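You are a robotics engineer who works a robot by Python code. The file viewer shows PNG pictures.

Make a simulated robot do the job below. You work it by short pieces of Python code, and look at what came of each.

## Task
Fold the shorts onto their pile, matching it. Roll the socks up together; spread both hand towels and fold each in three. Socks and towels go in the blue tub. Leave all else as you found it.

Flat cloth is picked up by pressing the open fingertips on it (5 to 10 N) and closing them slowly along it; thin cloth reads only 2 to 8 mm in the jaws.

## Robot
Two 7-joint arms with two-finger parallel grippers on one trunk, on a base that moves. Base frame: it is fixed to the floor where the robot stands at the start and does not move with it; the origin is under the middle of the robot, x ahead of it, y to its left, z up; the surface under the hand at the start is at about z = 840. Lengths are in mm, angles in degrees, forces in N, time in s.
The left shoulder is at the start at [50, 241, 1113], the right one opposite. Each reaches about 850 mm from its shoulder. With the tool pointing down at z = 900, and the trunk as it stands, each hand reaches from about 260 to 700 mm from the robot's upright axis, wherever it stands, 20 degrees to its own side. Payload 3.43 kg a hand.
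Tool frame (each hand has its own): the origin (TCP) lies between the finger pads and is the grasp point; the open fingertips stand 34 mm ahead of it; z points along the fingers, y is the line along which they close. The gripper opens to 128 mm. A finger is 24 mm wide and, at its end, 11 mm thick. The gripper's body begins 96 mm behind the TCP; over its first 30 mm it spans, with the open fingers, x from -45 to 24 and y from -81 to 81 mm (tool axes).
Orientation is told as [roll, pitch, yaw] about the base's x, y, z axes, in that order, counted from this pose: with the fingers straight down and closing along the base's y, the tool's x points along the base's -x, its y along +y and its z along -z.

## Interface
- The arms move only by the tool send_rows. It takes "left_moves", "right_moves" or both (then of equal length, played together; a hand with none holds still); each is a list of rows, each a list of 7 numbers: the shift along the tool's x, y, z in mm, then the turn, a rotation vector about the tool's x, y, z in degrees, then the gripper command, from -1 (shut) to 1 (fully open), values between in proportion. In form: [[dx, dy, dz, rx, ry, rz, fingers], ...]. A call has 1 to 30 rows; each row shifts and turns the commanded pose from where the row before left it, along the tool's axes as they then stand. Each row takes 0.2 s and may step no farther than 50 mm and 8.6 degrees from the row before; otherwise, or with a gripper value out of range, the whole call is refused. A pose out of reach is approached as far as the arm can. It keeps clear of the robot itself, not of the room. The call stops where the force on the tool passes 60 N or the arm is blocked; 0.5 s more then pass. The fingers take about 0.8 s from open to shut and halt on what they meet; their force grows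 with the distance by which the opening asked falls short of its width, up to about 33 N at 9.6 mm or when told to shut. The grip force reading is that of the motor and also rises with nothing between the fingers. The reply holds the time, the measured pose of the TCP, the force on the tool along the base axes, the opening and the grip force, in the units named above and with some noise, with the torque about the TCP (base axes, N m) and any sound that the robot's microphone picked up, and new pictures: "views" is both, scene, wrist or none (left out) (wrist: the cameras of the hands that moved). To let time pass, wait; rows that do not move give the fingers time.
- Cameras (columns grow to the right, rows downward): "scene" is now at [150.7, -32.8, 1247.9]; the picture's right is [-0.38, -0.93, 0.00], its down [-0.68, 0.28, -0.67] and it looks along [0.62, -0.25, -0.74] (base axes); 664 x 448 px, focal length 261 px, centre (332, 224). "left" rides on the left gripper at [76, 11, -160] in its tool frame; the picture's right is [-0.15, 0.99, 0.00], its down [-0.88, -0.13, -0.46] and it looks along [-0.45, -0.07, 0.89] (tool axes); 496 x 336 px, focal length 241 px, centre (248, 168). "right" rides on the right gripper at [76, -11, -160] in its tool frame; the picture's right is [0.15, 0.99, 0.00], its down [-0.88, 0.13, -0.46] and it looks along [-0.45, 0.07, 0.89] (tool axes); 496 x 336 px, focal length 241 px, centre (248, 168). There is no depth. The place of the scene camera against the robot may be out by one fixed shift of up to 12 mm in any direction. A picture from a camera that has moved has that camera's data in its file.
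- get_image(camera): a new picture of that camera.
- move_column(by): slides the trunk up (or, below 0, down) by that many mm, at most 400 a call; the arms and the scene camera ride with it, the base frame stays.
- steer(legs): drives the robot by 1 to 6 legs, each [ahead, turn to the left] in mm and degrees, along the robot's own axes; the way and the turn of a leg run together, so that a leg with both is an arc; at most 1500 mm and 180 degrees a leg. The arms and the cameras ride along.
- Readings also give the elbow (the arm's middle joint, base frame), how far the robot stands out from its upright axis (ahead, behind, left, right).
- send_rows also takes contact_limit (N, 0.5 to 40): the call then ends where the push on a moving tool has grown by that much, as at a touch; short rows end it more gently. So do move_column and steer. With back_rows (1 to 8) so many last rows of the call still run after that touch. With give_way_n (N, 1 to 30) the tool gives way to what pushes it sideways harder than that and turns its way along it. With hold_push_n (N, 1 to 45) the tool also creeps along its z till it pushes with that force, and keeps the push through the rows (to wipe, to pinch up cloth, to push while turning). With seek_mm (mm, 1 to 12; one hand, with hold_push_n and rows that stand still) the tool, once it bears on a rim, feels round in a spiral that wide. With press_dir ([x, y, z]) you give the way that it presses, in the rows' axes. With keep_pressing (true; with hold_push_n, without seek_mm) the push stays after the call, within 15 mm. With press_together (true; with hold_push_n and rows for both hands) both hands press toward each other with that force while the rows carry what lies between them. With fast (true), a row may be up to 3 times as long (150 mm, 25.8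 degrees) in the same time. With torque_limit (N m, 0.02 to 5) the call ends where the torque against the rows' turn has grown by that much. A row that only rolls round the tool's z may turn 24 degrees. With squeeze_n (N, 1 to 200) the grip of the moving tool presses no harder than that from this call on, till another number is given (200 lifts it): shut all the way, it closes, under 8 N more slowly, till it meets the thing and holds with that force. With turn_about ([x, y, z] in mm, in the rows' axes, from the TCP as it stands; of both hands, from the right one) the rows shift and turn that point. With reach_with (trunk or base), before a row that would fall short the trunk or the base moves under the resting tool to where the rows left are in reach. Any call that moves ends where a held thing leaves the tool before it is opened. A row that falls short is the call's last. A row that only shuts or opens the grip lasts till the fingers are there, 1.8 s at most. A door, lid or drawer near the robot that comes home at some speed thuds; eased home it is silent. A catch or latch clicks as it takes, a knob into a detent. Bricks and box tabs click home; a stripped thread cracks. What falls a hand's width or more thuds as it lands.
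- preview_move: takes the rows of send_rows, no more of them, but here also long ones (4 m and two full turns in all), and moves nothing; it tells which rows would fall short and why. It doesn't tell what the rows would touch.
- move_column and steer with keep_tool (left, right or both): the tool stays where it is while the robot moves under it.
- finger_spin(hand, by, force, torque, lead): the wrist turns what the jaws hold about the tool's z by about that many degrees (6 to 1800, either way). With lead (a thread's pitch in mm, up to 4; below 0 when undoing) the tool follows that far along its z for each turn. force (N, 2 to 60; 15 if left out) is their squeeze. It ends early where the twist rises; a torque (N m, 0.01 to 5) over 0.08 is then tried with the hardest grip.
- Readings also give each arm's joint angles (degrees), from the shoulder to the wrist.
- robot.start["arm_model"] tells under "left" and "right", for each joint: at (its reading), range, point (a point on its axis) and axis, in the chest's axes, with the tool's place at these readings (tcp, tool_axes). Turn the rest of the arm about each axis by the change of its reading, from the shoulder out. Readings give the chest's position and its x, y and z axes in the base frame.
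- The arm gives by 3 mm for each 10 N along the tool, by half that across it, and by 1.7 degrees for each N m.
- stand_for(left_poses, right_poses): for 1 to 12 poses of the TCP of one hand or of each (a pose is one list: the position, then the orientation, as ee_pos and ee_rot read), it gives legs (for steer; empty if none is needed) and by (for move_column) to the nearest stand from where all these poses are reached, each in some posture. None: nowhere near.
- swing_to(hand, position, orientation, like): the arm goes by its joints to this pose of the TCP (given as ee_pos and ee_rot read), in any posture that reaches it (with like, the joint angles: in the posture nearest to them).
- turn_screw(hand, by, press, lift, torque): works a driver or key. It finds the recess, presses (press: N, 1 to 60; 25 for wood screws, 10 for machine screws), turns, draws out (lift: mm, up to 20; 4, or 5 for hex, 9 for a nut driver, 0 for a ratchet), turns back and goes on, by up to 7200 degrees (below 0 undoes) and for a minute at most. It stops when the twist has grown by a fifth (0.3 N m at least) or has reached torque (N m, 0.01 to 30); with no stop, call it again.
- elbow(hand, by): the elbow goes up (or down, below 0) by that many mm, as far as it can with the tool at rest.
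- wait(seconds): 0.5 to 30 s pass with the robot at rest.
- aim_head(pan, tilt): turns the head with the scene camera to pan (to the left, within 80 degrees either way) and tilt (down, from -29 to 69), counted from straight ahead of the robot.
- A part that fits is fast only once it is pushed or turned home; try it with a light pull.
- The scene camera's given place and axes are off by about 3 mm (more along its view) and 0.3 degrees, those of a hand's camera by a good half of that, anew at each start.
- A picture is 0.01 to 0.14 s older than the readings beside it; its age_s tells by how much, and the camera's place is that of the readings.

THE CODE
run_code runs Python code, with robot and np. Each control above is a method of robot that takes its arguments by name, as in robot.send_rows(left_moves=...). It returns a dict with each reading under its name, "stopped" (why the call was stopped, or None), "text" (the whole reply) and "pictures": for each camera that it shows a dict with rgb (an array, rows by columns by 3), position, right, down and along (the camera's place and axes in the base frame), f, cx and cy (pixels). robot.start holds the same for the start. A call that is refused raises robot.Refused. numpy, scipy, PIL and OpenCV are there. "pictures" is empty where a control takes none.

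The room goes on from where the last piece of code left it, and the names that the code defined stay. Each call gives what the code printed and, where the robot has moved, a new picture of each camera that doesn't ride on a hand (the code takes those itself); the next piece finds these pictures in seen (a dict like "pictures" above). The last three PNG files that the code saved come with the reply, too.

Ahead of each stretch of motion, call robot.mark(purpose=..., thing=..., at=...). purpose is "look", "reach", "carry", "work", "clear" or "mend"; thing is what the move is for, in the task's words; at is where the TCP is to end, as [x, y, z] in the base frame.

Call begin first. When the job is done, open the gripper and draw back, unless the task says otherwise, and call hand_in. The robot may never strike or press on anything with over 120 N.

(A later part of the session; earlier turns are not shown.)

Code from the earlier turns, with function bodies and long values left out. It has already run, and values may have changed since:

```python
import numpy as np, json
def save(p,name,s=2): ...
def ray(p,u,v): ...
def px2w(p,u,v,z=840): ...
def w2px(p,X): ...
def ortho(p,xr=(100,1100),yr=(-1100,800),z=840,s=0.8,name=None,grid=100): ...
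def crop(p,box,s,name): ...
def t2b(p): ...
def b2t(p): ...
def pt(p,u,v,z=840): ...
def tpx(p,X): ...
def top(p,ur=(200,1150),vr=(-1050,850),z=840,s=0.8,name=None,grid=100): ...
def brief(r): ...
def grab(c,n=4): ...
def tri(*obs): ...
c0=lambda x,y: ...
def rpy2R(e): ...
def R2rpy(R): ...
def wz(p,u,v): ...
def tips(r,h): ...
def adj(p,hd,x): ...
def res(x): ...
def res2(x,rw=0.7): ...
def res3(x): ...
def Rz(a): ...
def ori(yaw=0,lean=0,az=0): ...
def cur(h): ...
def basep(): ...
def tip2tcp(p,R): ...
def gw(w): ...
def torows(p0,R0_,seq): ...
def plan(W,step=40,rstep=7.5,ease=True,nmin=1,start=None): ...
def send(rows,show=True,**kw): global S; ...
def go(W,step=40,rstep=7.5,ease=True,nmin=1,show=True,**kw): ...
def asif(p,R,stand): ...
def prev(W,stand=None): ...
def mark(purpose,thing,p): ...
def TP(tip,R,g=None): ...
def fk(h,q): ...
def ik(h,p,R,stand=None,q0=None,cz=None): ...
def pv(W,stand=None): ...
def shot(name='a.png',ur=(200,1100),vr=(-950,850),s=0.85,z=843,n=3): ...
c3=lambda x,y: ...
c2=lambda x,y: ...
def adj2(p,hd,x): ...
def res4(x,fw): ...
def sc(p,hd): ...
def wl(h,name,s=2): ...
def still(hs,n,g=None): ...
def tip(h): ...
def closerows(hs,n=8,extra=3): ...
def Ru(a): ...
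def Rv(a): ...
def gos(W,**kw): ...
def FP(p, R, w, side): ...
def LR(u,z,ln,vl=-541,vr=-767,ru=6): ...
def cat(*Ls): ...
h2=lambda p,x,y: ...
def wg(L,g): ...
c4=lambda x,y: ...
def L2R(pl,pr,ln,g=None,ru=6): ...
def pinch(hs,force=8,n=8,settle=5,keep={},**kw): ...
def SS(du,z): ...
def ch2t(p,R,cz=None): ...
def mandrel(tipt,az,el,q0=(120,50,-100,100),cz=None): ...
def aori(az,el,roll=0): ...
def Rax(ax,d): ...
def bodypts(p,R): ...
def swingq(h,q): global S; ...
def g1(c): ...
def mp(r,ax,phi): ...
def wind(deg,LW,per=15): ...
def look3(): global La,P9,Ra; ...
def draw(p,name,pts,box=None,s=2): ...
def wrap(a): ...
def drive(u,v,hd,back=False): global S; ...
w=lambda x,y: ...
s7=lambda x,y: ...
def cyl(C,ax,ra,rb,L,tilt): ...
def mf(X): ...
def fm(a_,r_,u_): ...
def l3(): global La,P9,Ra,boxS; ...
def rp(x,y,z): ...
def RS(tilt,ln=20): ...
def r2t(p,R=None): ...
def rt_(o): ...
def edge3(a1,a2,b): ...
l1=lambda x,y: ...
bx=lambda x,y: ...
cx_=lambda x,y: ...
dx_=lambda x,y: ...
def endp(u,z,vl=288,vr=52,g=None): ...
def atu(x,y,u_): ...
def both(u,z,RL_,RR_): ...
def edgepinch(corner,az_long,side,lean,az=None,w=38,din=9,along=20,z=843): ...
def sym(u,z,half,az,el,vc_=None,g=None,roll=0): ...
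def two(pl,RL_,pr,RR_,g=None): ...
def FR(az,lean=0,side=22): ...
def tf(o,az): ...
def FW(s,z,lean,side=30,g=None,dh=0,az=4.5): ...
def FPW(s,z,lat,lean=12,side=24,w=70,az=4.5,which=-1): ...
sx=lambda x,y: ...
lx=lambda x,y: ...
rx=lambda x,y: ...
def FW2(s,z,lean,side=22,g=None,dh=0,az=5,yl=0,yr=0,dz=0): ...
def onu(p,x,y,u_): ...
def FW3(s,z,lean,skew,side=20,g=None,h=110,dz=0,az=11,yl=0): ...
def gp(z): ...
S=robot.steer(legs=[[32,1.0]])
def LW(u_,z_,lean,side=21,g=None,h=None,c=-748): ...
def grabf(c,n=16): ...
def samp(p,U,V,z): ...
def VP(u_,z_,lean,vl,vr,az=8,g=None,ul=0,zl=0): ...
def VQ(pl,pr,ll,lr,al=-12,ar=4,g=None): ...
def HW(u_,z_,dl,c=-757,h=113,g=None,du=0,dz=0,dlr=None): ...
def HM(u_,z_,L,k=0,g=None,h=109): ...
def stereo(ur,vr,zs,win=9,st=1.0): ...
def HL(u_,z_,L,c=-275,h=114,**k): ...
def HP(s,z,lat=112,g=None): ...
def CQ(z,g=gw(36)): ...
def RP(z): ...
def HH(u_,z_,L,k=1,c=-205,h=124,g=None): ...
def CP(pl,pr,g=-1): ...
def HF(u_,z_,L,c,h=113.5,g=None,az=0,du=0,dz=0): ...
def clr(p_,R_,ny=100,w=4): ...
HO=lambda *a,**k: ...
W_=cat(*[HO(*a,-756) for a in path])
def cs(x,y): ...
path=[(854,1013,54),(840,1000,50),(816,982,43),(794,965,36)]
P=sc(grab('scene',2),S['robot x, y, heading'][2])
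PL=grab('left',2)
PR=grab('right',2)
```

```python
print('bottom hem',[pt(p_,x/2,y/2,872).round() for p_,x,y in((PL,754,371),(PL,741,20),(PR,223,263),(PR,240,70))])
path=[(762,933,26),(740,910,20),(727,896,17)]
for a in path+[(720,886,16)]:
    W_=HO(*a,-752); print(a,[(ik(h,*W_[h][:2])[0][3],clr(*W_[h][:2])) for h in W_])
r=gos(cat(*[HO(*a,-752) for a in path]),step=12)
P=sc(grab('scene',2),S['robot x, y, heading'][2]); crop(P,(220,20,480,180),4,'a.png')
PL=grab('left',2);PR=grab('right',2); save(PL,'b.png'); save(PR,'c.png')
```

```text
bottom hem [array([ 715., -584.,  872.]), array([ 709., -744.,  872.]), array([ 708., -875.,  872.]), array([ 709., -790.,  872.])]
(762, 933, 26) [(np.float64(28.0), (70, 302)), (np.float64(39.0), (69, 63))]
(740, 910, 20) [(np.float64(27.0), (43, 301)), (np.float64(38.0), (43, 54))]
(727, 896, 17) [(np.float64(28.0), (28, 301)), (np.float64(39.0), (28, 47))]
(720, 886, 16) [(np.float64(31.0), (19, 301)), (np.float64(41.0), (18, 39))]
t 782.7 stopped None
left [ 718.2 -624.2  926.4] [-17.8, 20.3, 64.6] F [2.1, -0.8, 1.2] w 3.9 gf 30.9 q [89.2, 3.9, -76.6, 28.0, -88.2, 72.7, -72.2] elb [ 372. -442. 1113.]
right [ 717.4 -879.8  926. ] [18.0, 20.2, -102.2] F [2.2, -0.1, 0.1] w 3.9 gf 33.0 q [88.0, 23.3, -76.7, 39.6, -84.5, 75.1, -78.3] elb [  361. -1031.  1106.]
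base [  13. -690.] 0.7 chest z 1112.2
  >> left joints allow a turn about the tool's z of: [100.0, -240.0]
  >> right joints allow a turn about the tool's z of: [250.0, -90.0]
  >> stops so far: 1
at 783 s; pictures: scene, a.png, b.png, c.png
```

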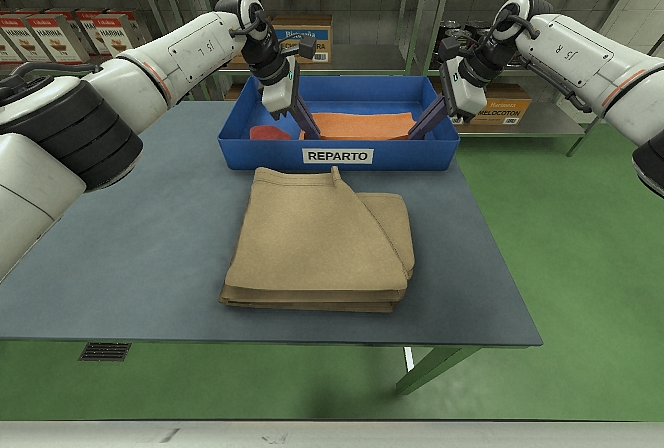

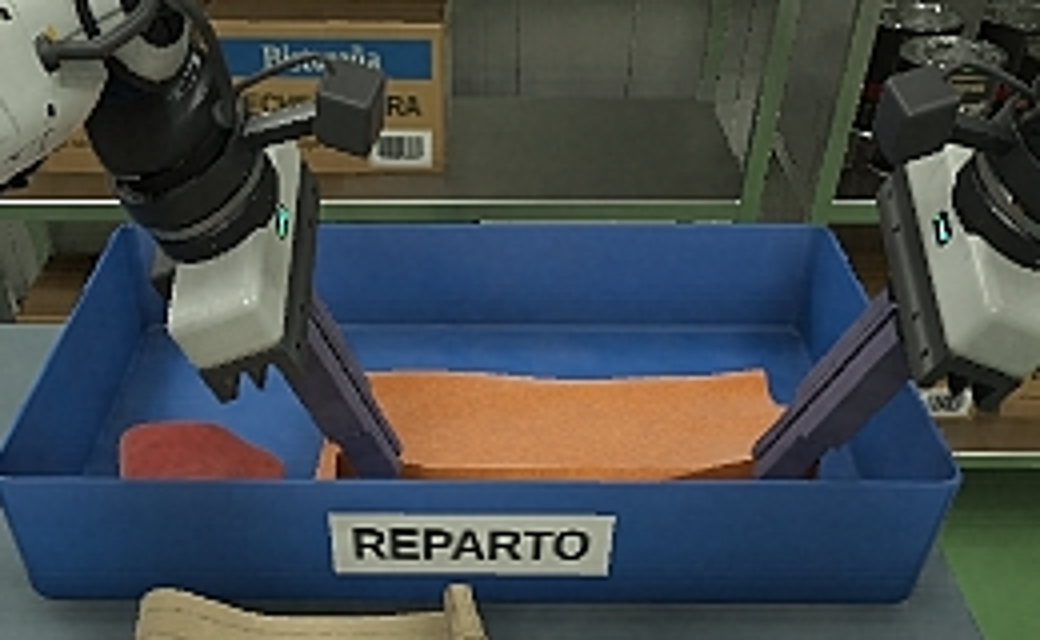

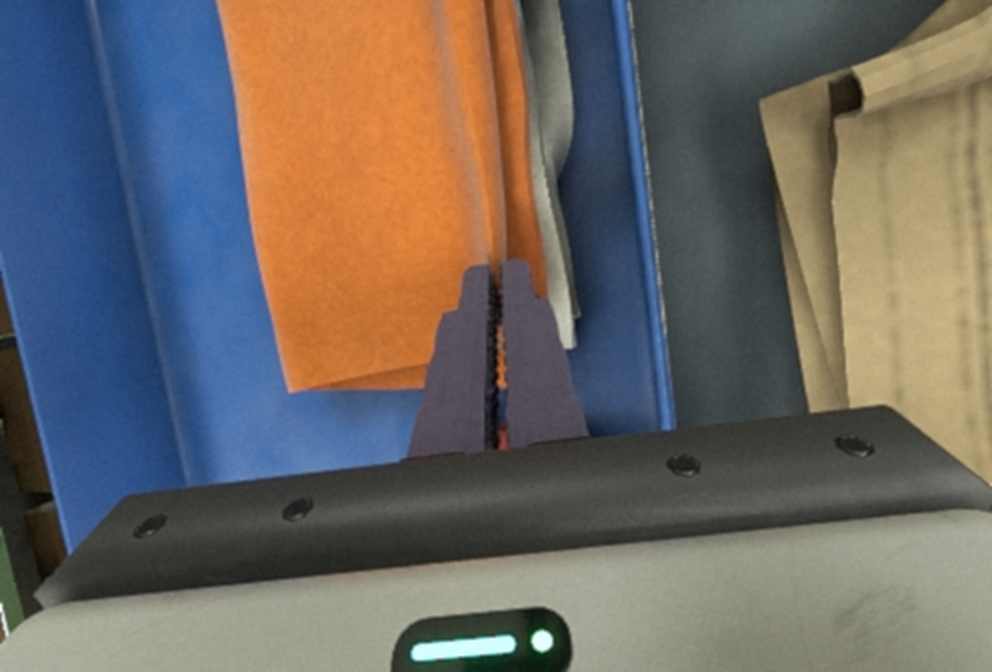

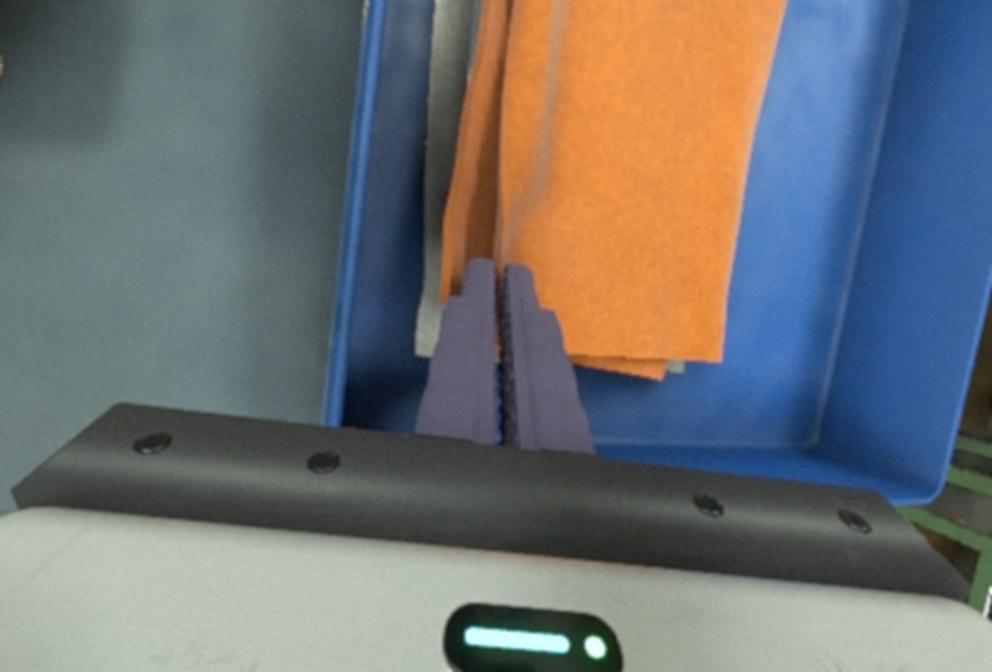

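```python
def cs(x,y): return (P,220+x/4,20+y/4)
print('farR',tri(cs(766,372),h2(PR,722,361)))
print('far',[pt(p_,x/2,y/2,874).round() for p_,x,y in((PL,288,392),(PL,248,190),(PR,722,361),(PR,748,170))])
print('flap',pt(PR,664/2,380/2,870).round())
print('bottom hem',[pt(p_,x/2,y/2,874).round() for p_,x,y in((PL,546,290),(PL,520,40),(PR,441,300),(PR,462,120))])
print('white',[pt(p_,x/2,y/2,853).round() for p_,x,y in((PL,580,317),(PL,572,100),(PR,416,356))])
print(tip('left'),tip('right'))
```

```text
farR (array([ 858.6, -892. ,  891.4]), [4.8, 4.8])
far [array([ 871., -594.,  874.]), array([ 873., -711.,  874.]), array([ 881., -890.,  874.]), array([ 873., -782.,  874.])]
flap [ 845. -905.  870.]
bottom hem [array([ 710., -633.,  874.]), array([ 707., -743.,  874.]), array([ 709., -875.,  874.]), array([ 708., -796.,  874.])]
white [array([ 699., -617.,  853.]), array([ 691., -720.,  853.]), array([ 705., -906.,  853.])]
[ 727.19396612 -636.51242176  896.03828486] [ 726.57098702 -867.54203369  895.65296324]
at 783 s; pictures: none, as the robot has not moved
```

```python
path=[(725,889,17,gw(18)),(720,898,15,gw(20)),(718,914,15,gw(22)),(725,950,20,gw(26)),(748,1025,30,gw(36))]
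for a in path: 
    W_=HO(*a[:3],-751); print(a[:3],[clr(*W_[h][:2],w=(a[3]+1)*64) for h in W_],[ik(h,*W_[h][:2])[0][3] for h in W_])
r=gos(cat(HO(724,888,17,-751)),step=8,show=False)
mark('clear','orange hand towel',(735,-750,1055))
r=gos(cat(HO(725,889,17,-751,g=gw(18))),nmin=3,show=False)
r=gos(cat(*[HO(*a[:3],-751,g=a[3]) for a in path[1:]]),step=13)
PL=grab('left',4);PR=grab('right',4)
top(PL,(660,930),(-960,-540),874,2.4,'b.png',50); top(PR,(660,930),(-960,-540),874,2.4,'c.png',50)
P=g1('scene'); crop(P,(220,20,480,180),4,'a.png')
```

```text
(725, 889, 17) [(17, 302), (16, 40)] [np.float64(30.0), np.float64(41.0)]
(720, 898, 15) [(16, 302), (15, 53)] [np.float64(26.0), np.float64(38.0)]
(718, 914, 15) [(19, 302), (19, 60)] [np.float64(27.0), np.float64(39.0)]
(725, 950, 20) [(38, 303), (38, 73)] [np.float64(37.0), np.float64(45.0)]
(748, 1025, 30) [(103, 317), (103, 112)] [np.float64(41.0), np.float64(49.0)]
t 787.7 stopped None
left [ 733.  -623.6 1052.6] [-31.4, 17.9, 60.3] F [1.0, -1.2, -1.6] w 34.8 gf 0.1 q [98.5, 9.7, -76.3, 41.0, -91.7, 70.8, -65.3] elb [ 365. -409. 1162.]
right [ 731.9 -878.9 1053.2] [31.8, 18.2, -97.7] F [1.1, 0.7, -0.4] w 34.8 gf 0.1 q [97.1, 27.9, -74.6, 49.6, -87.8, 73.4, -73.7] elb [  350. -1053.  1152.]
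base [  12. -690.] 0.7 chest z 1112.2
  >> left joints allow a turn about the tool's z of: [100.0, -230.0]
  >> right joints allow a turn about the tool's z of: [240.0, -90.0]
  >> stops so far: 1
at 788 s; pictures: scene, b.png, c.png, a.png
```

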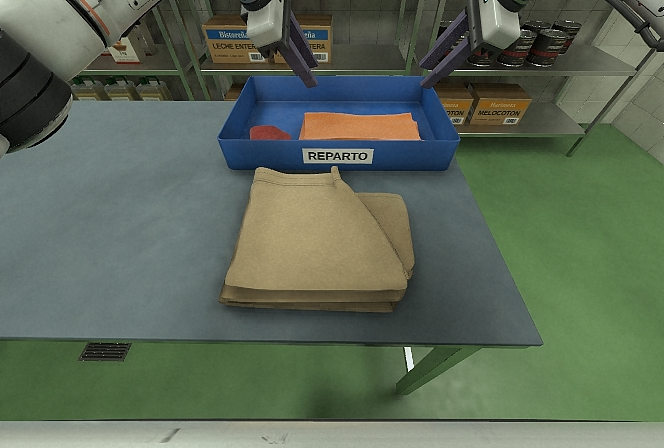

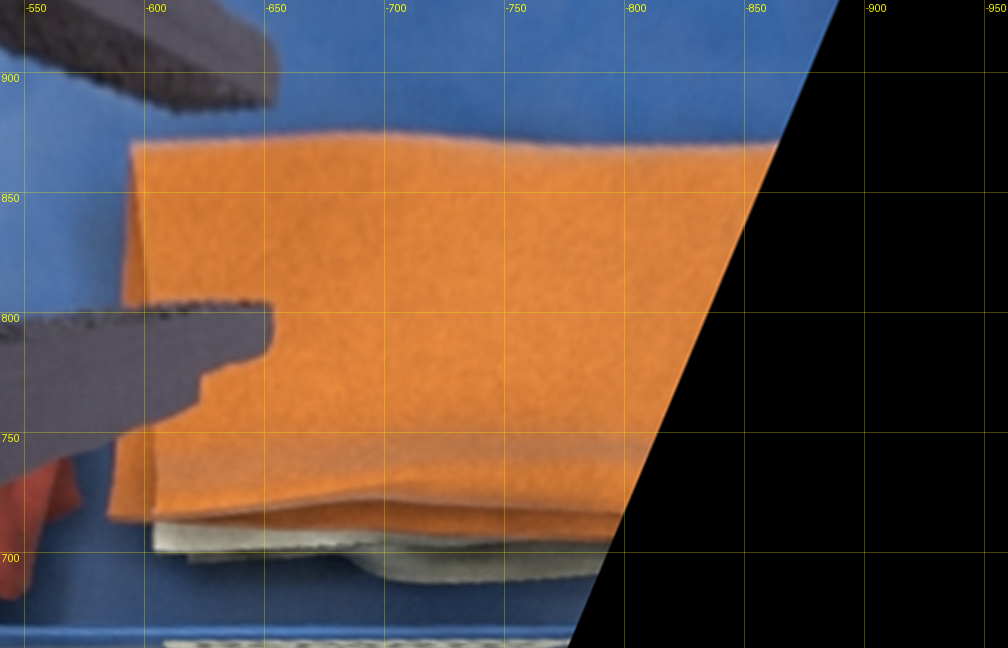

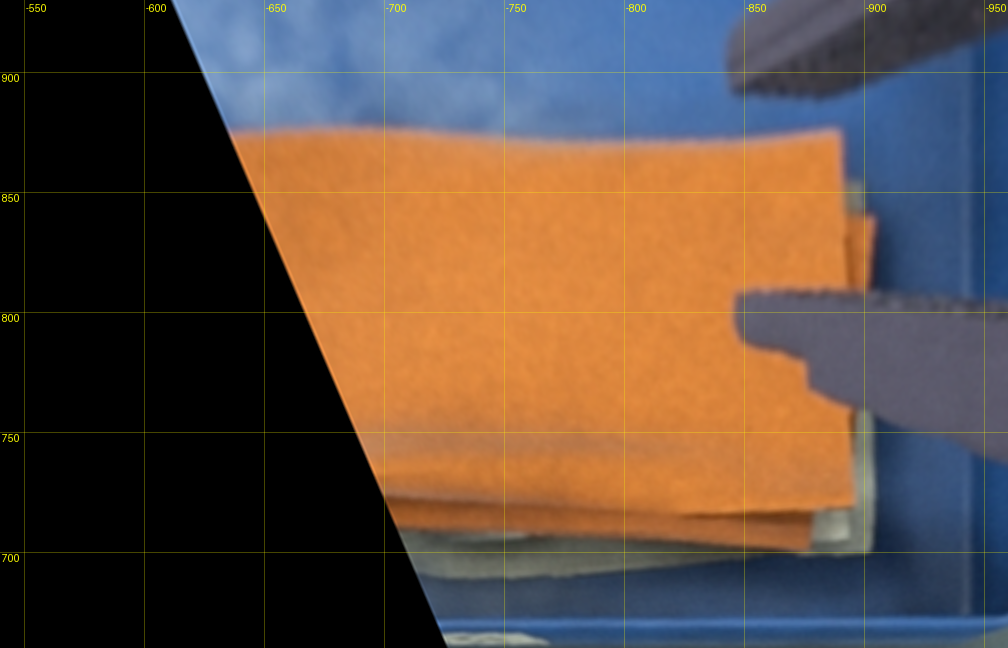

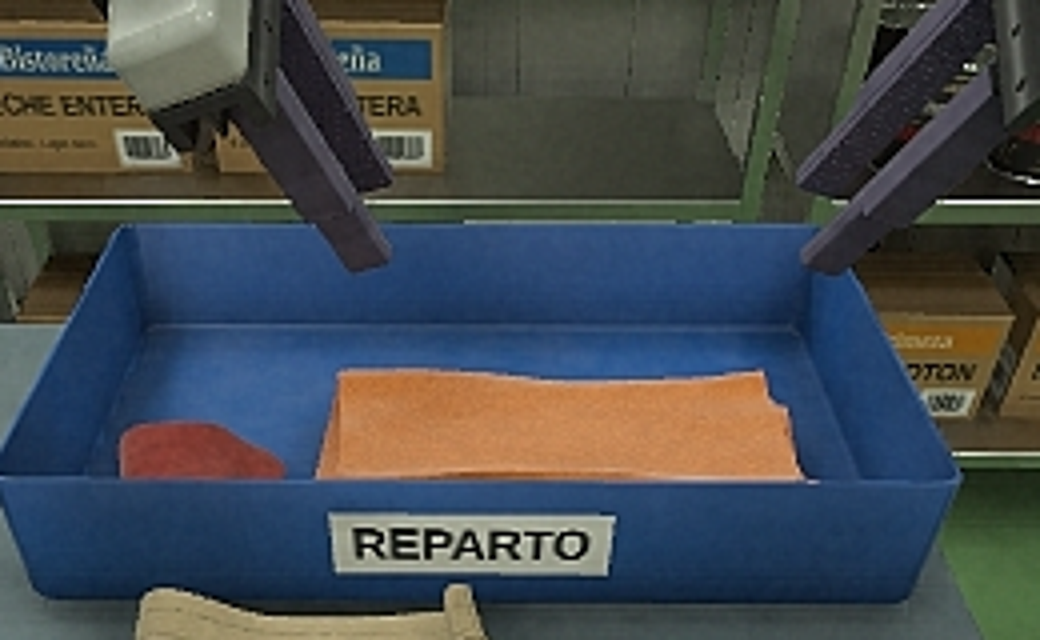

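```python
from PIL import Image
for c in ['scene','left','right']:
    r=robot.get_image(camera=c)
    p=r['pictures'][c] if 'pictures' in r else r
    im=Image.fromarray(np.asarray(p['rgb']).astype('uint8'))
    im=im.resize((im.width*2,im.height*2),Image.LANCZOS)
    im.save(f'chk_{c}.png')
print(r.get('text'))
```

```text
taken
at 788 s; pictures: chk_scene.png, chk_left.png, chk_right.png
```

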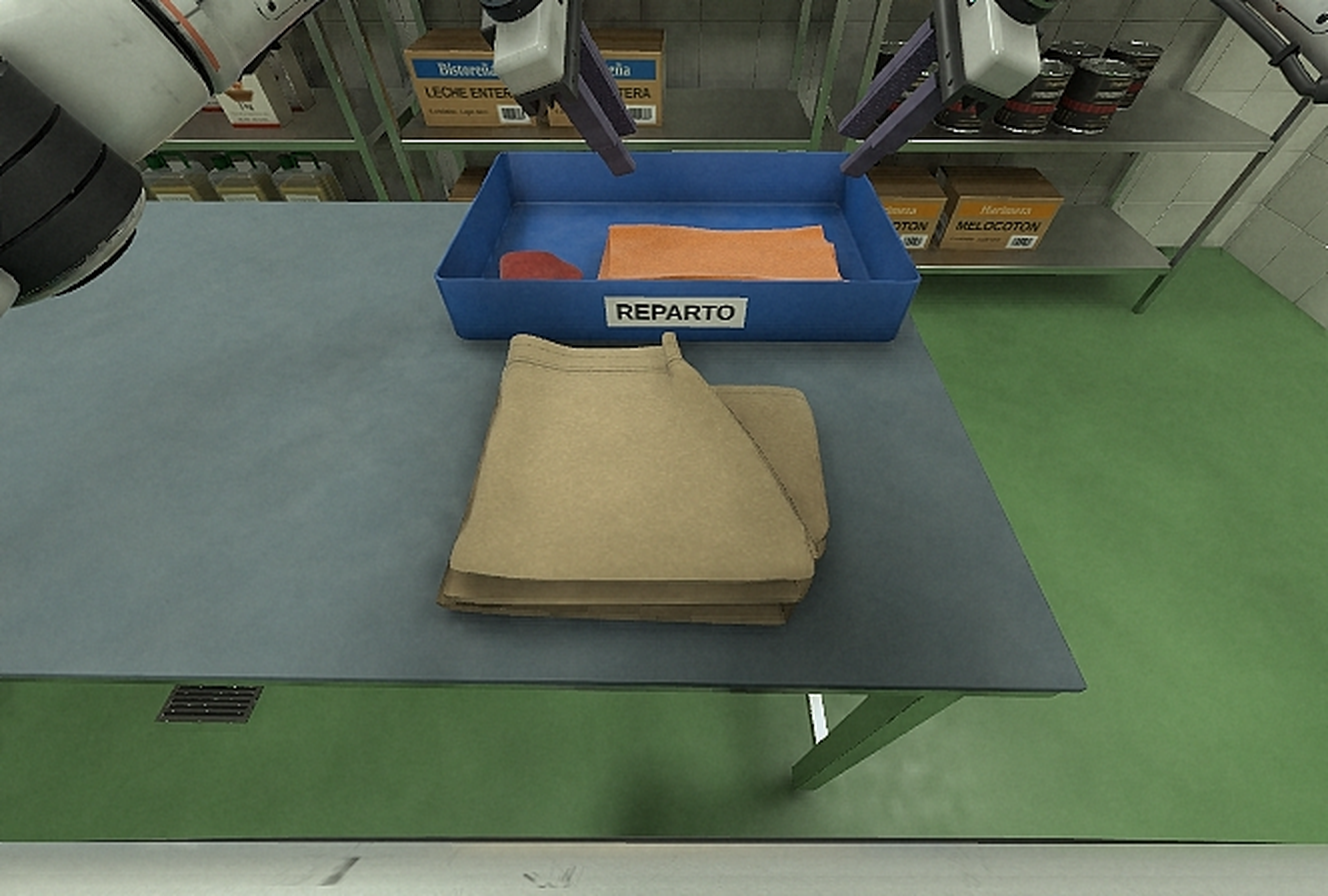

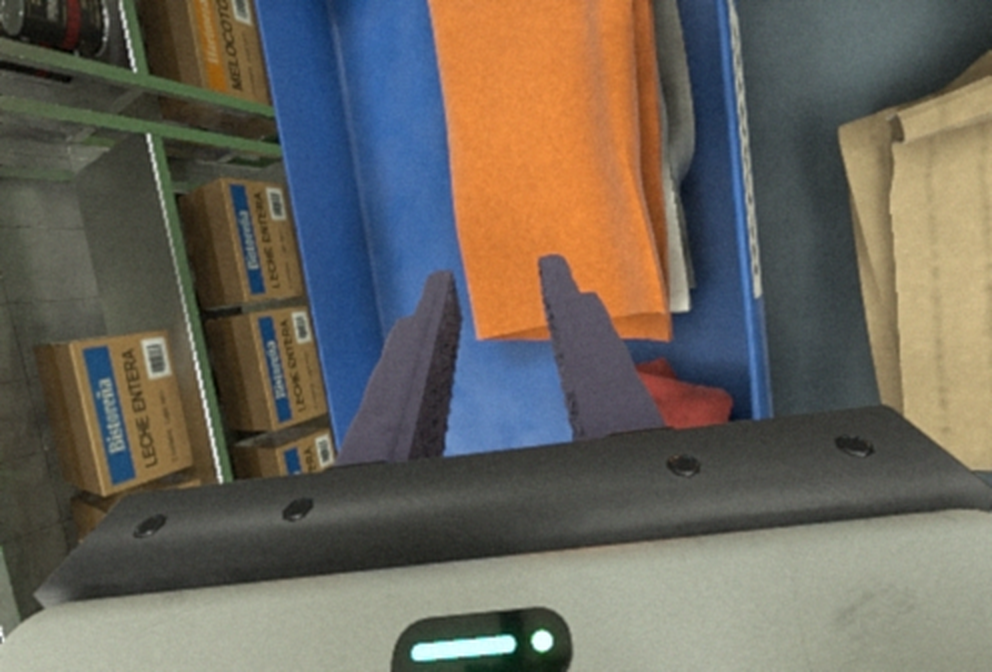

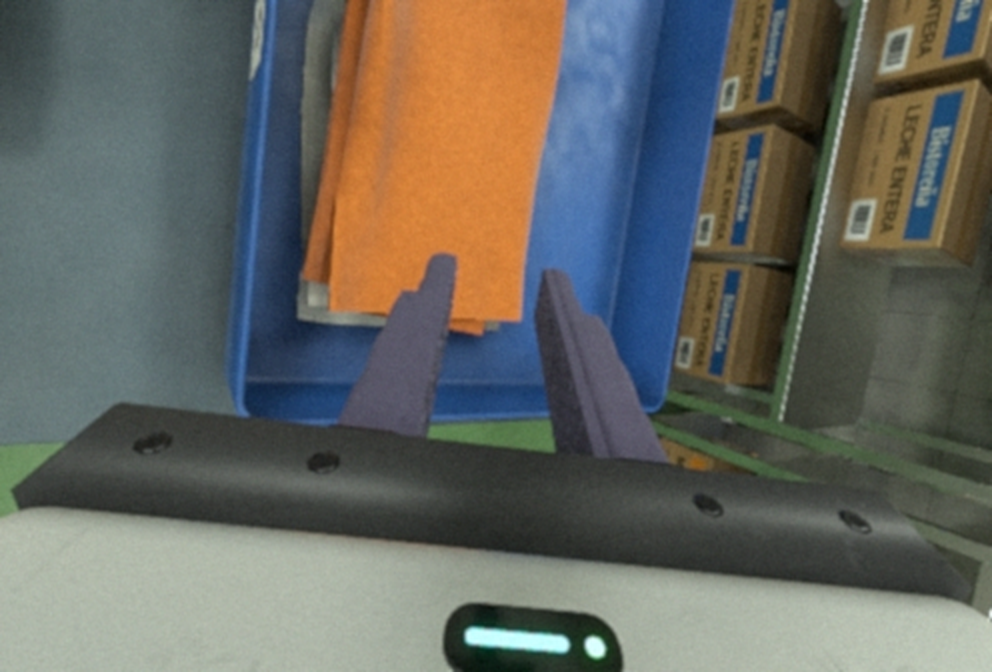

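```python
mark('clear','hand towels',(470,-690,1080))
r=gos(cat(HO(620,1050,18,-720,g=gw(80)), HO(470,1050,6,-690,h=135,g=1)),step=38)
for c in ['scene','left','right']:
    save(grab(c),f'fin_{c}.png')
```

```text
t 790.0 stopped None
left [ 466.9 -542.5 1081.3] [-6.5, 21.3, 68.7] F [1.0, -2.6, -0.4] w 127.7 gf 0.0 q [101.0, 44.7, -69.7, 99.2, -70.3, 94.7, -31.4] elb [ 286. -239. 1164.]
right [ 466.2 -837.8 1080.6] [7.1, 20.9, -106.2] F [1.9, 0.3, 0.8] w 127.9 gf 0.0 q [104.0, 48.3, -73.5, 101.5, -68.8, 92.7, -31.2] elb [  283. -1145.  1172.]
base [  13. -690.] 0.7 chest z 1112.8
  >> left joints allow a turn about the tool's z of: [140.0, -210.0]
  >> right joints allow a turn about the tool's z of: [210.0, -140.0]
  >> stops so far: 1
at 790 s; pictures: scene, fin_scene.png, fin_left.png, fin_right.png
```

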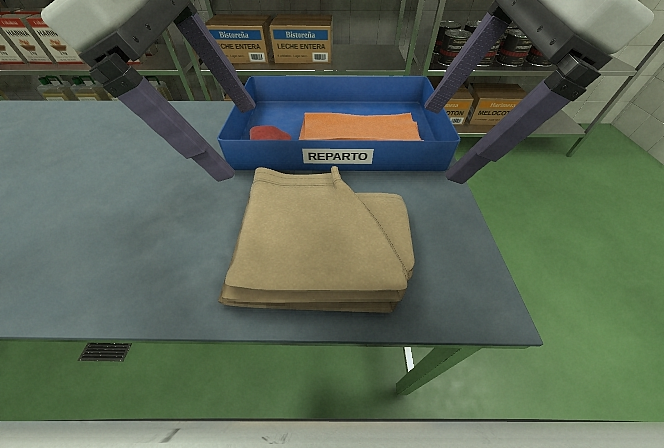

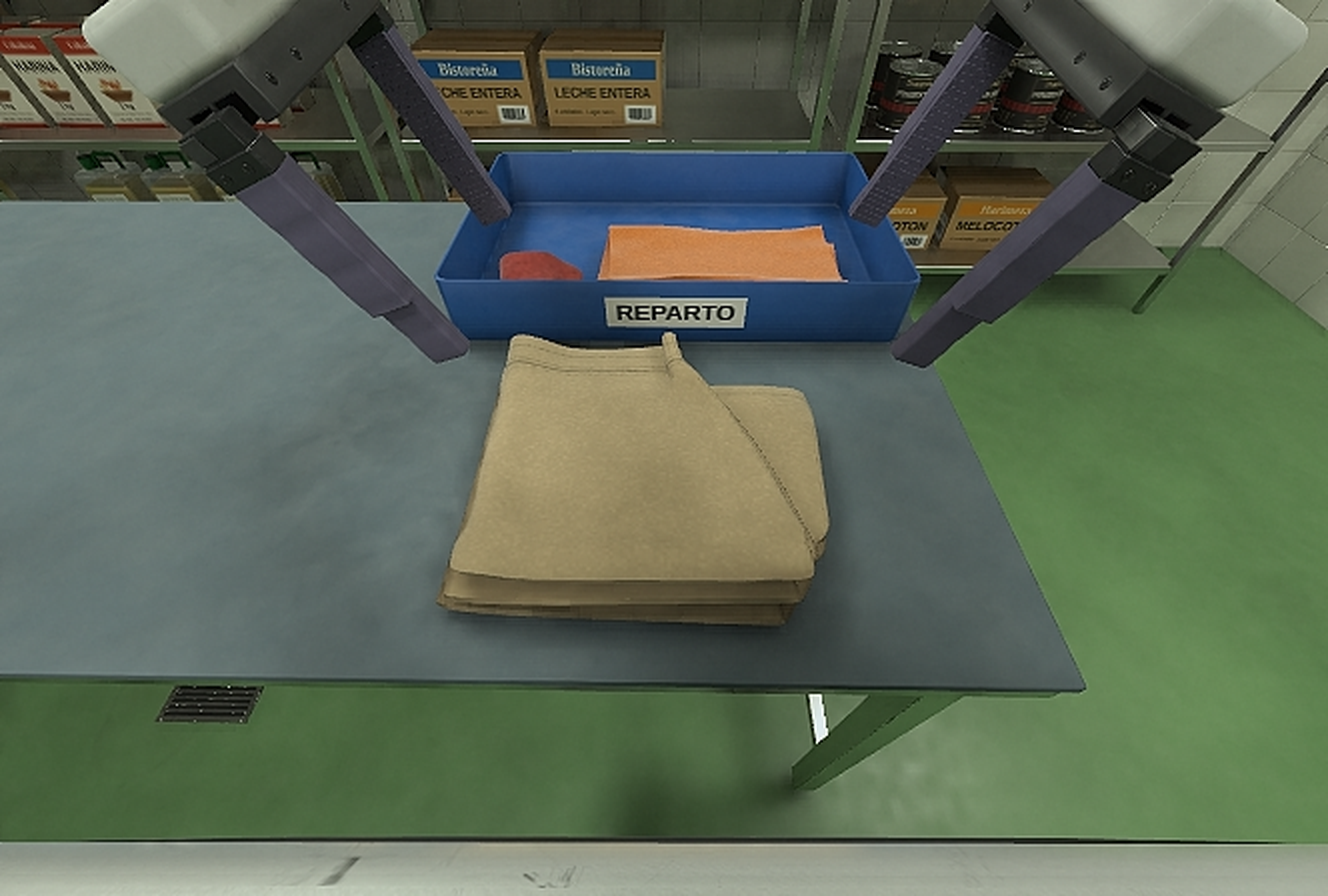

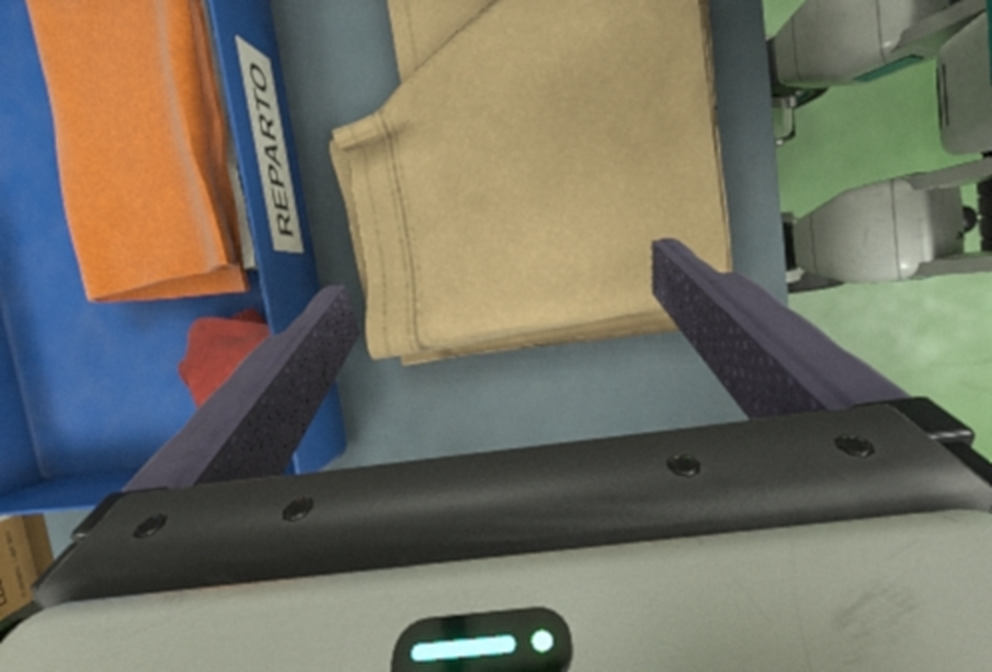

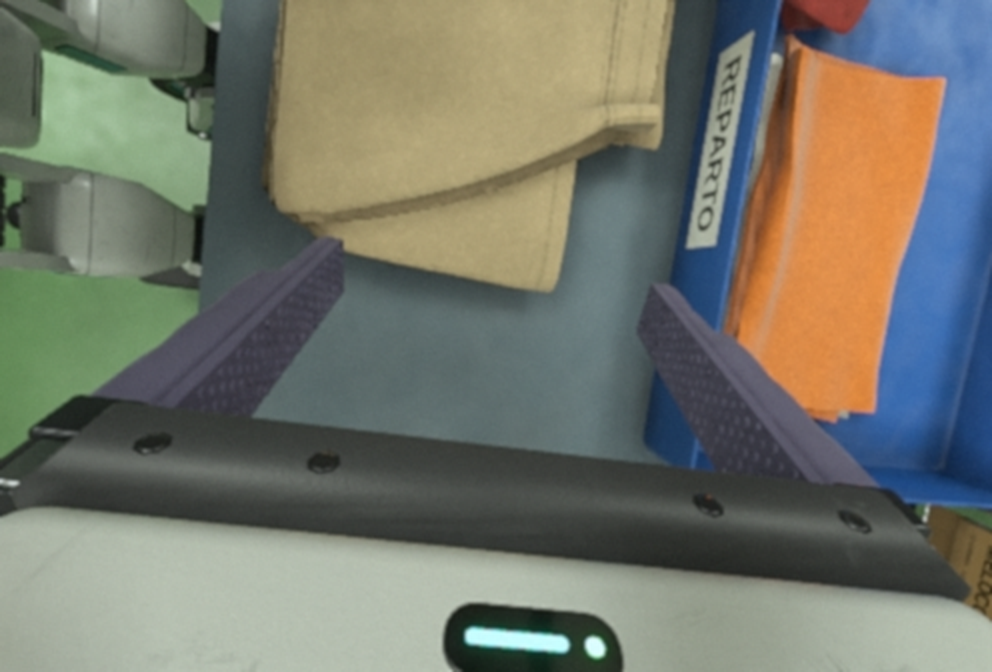

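Request:
hand_in()

```text
Handed in.
```

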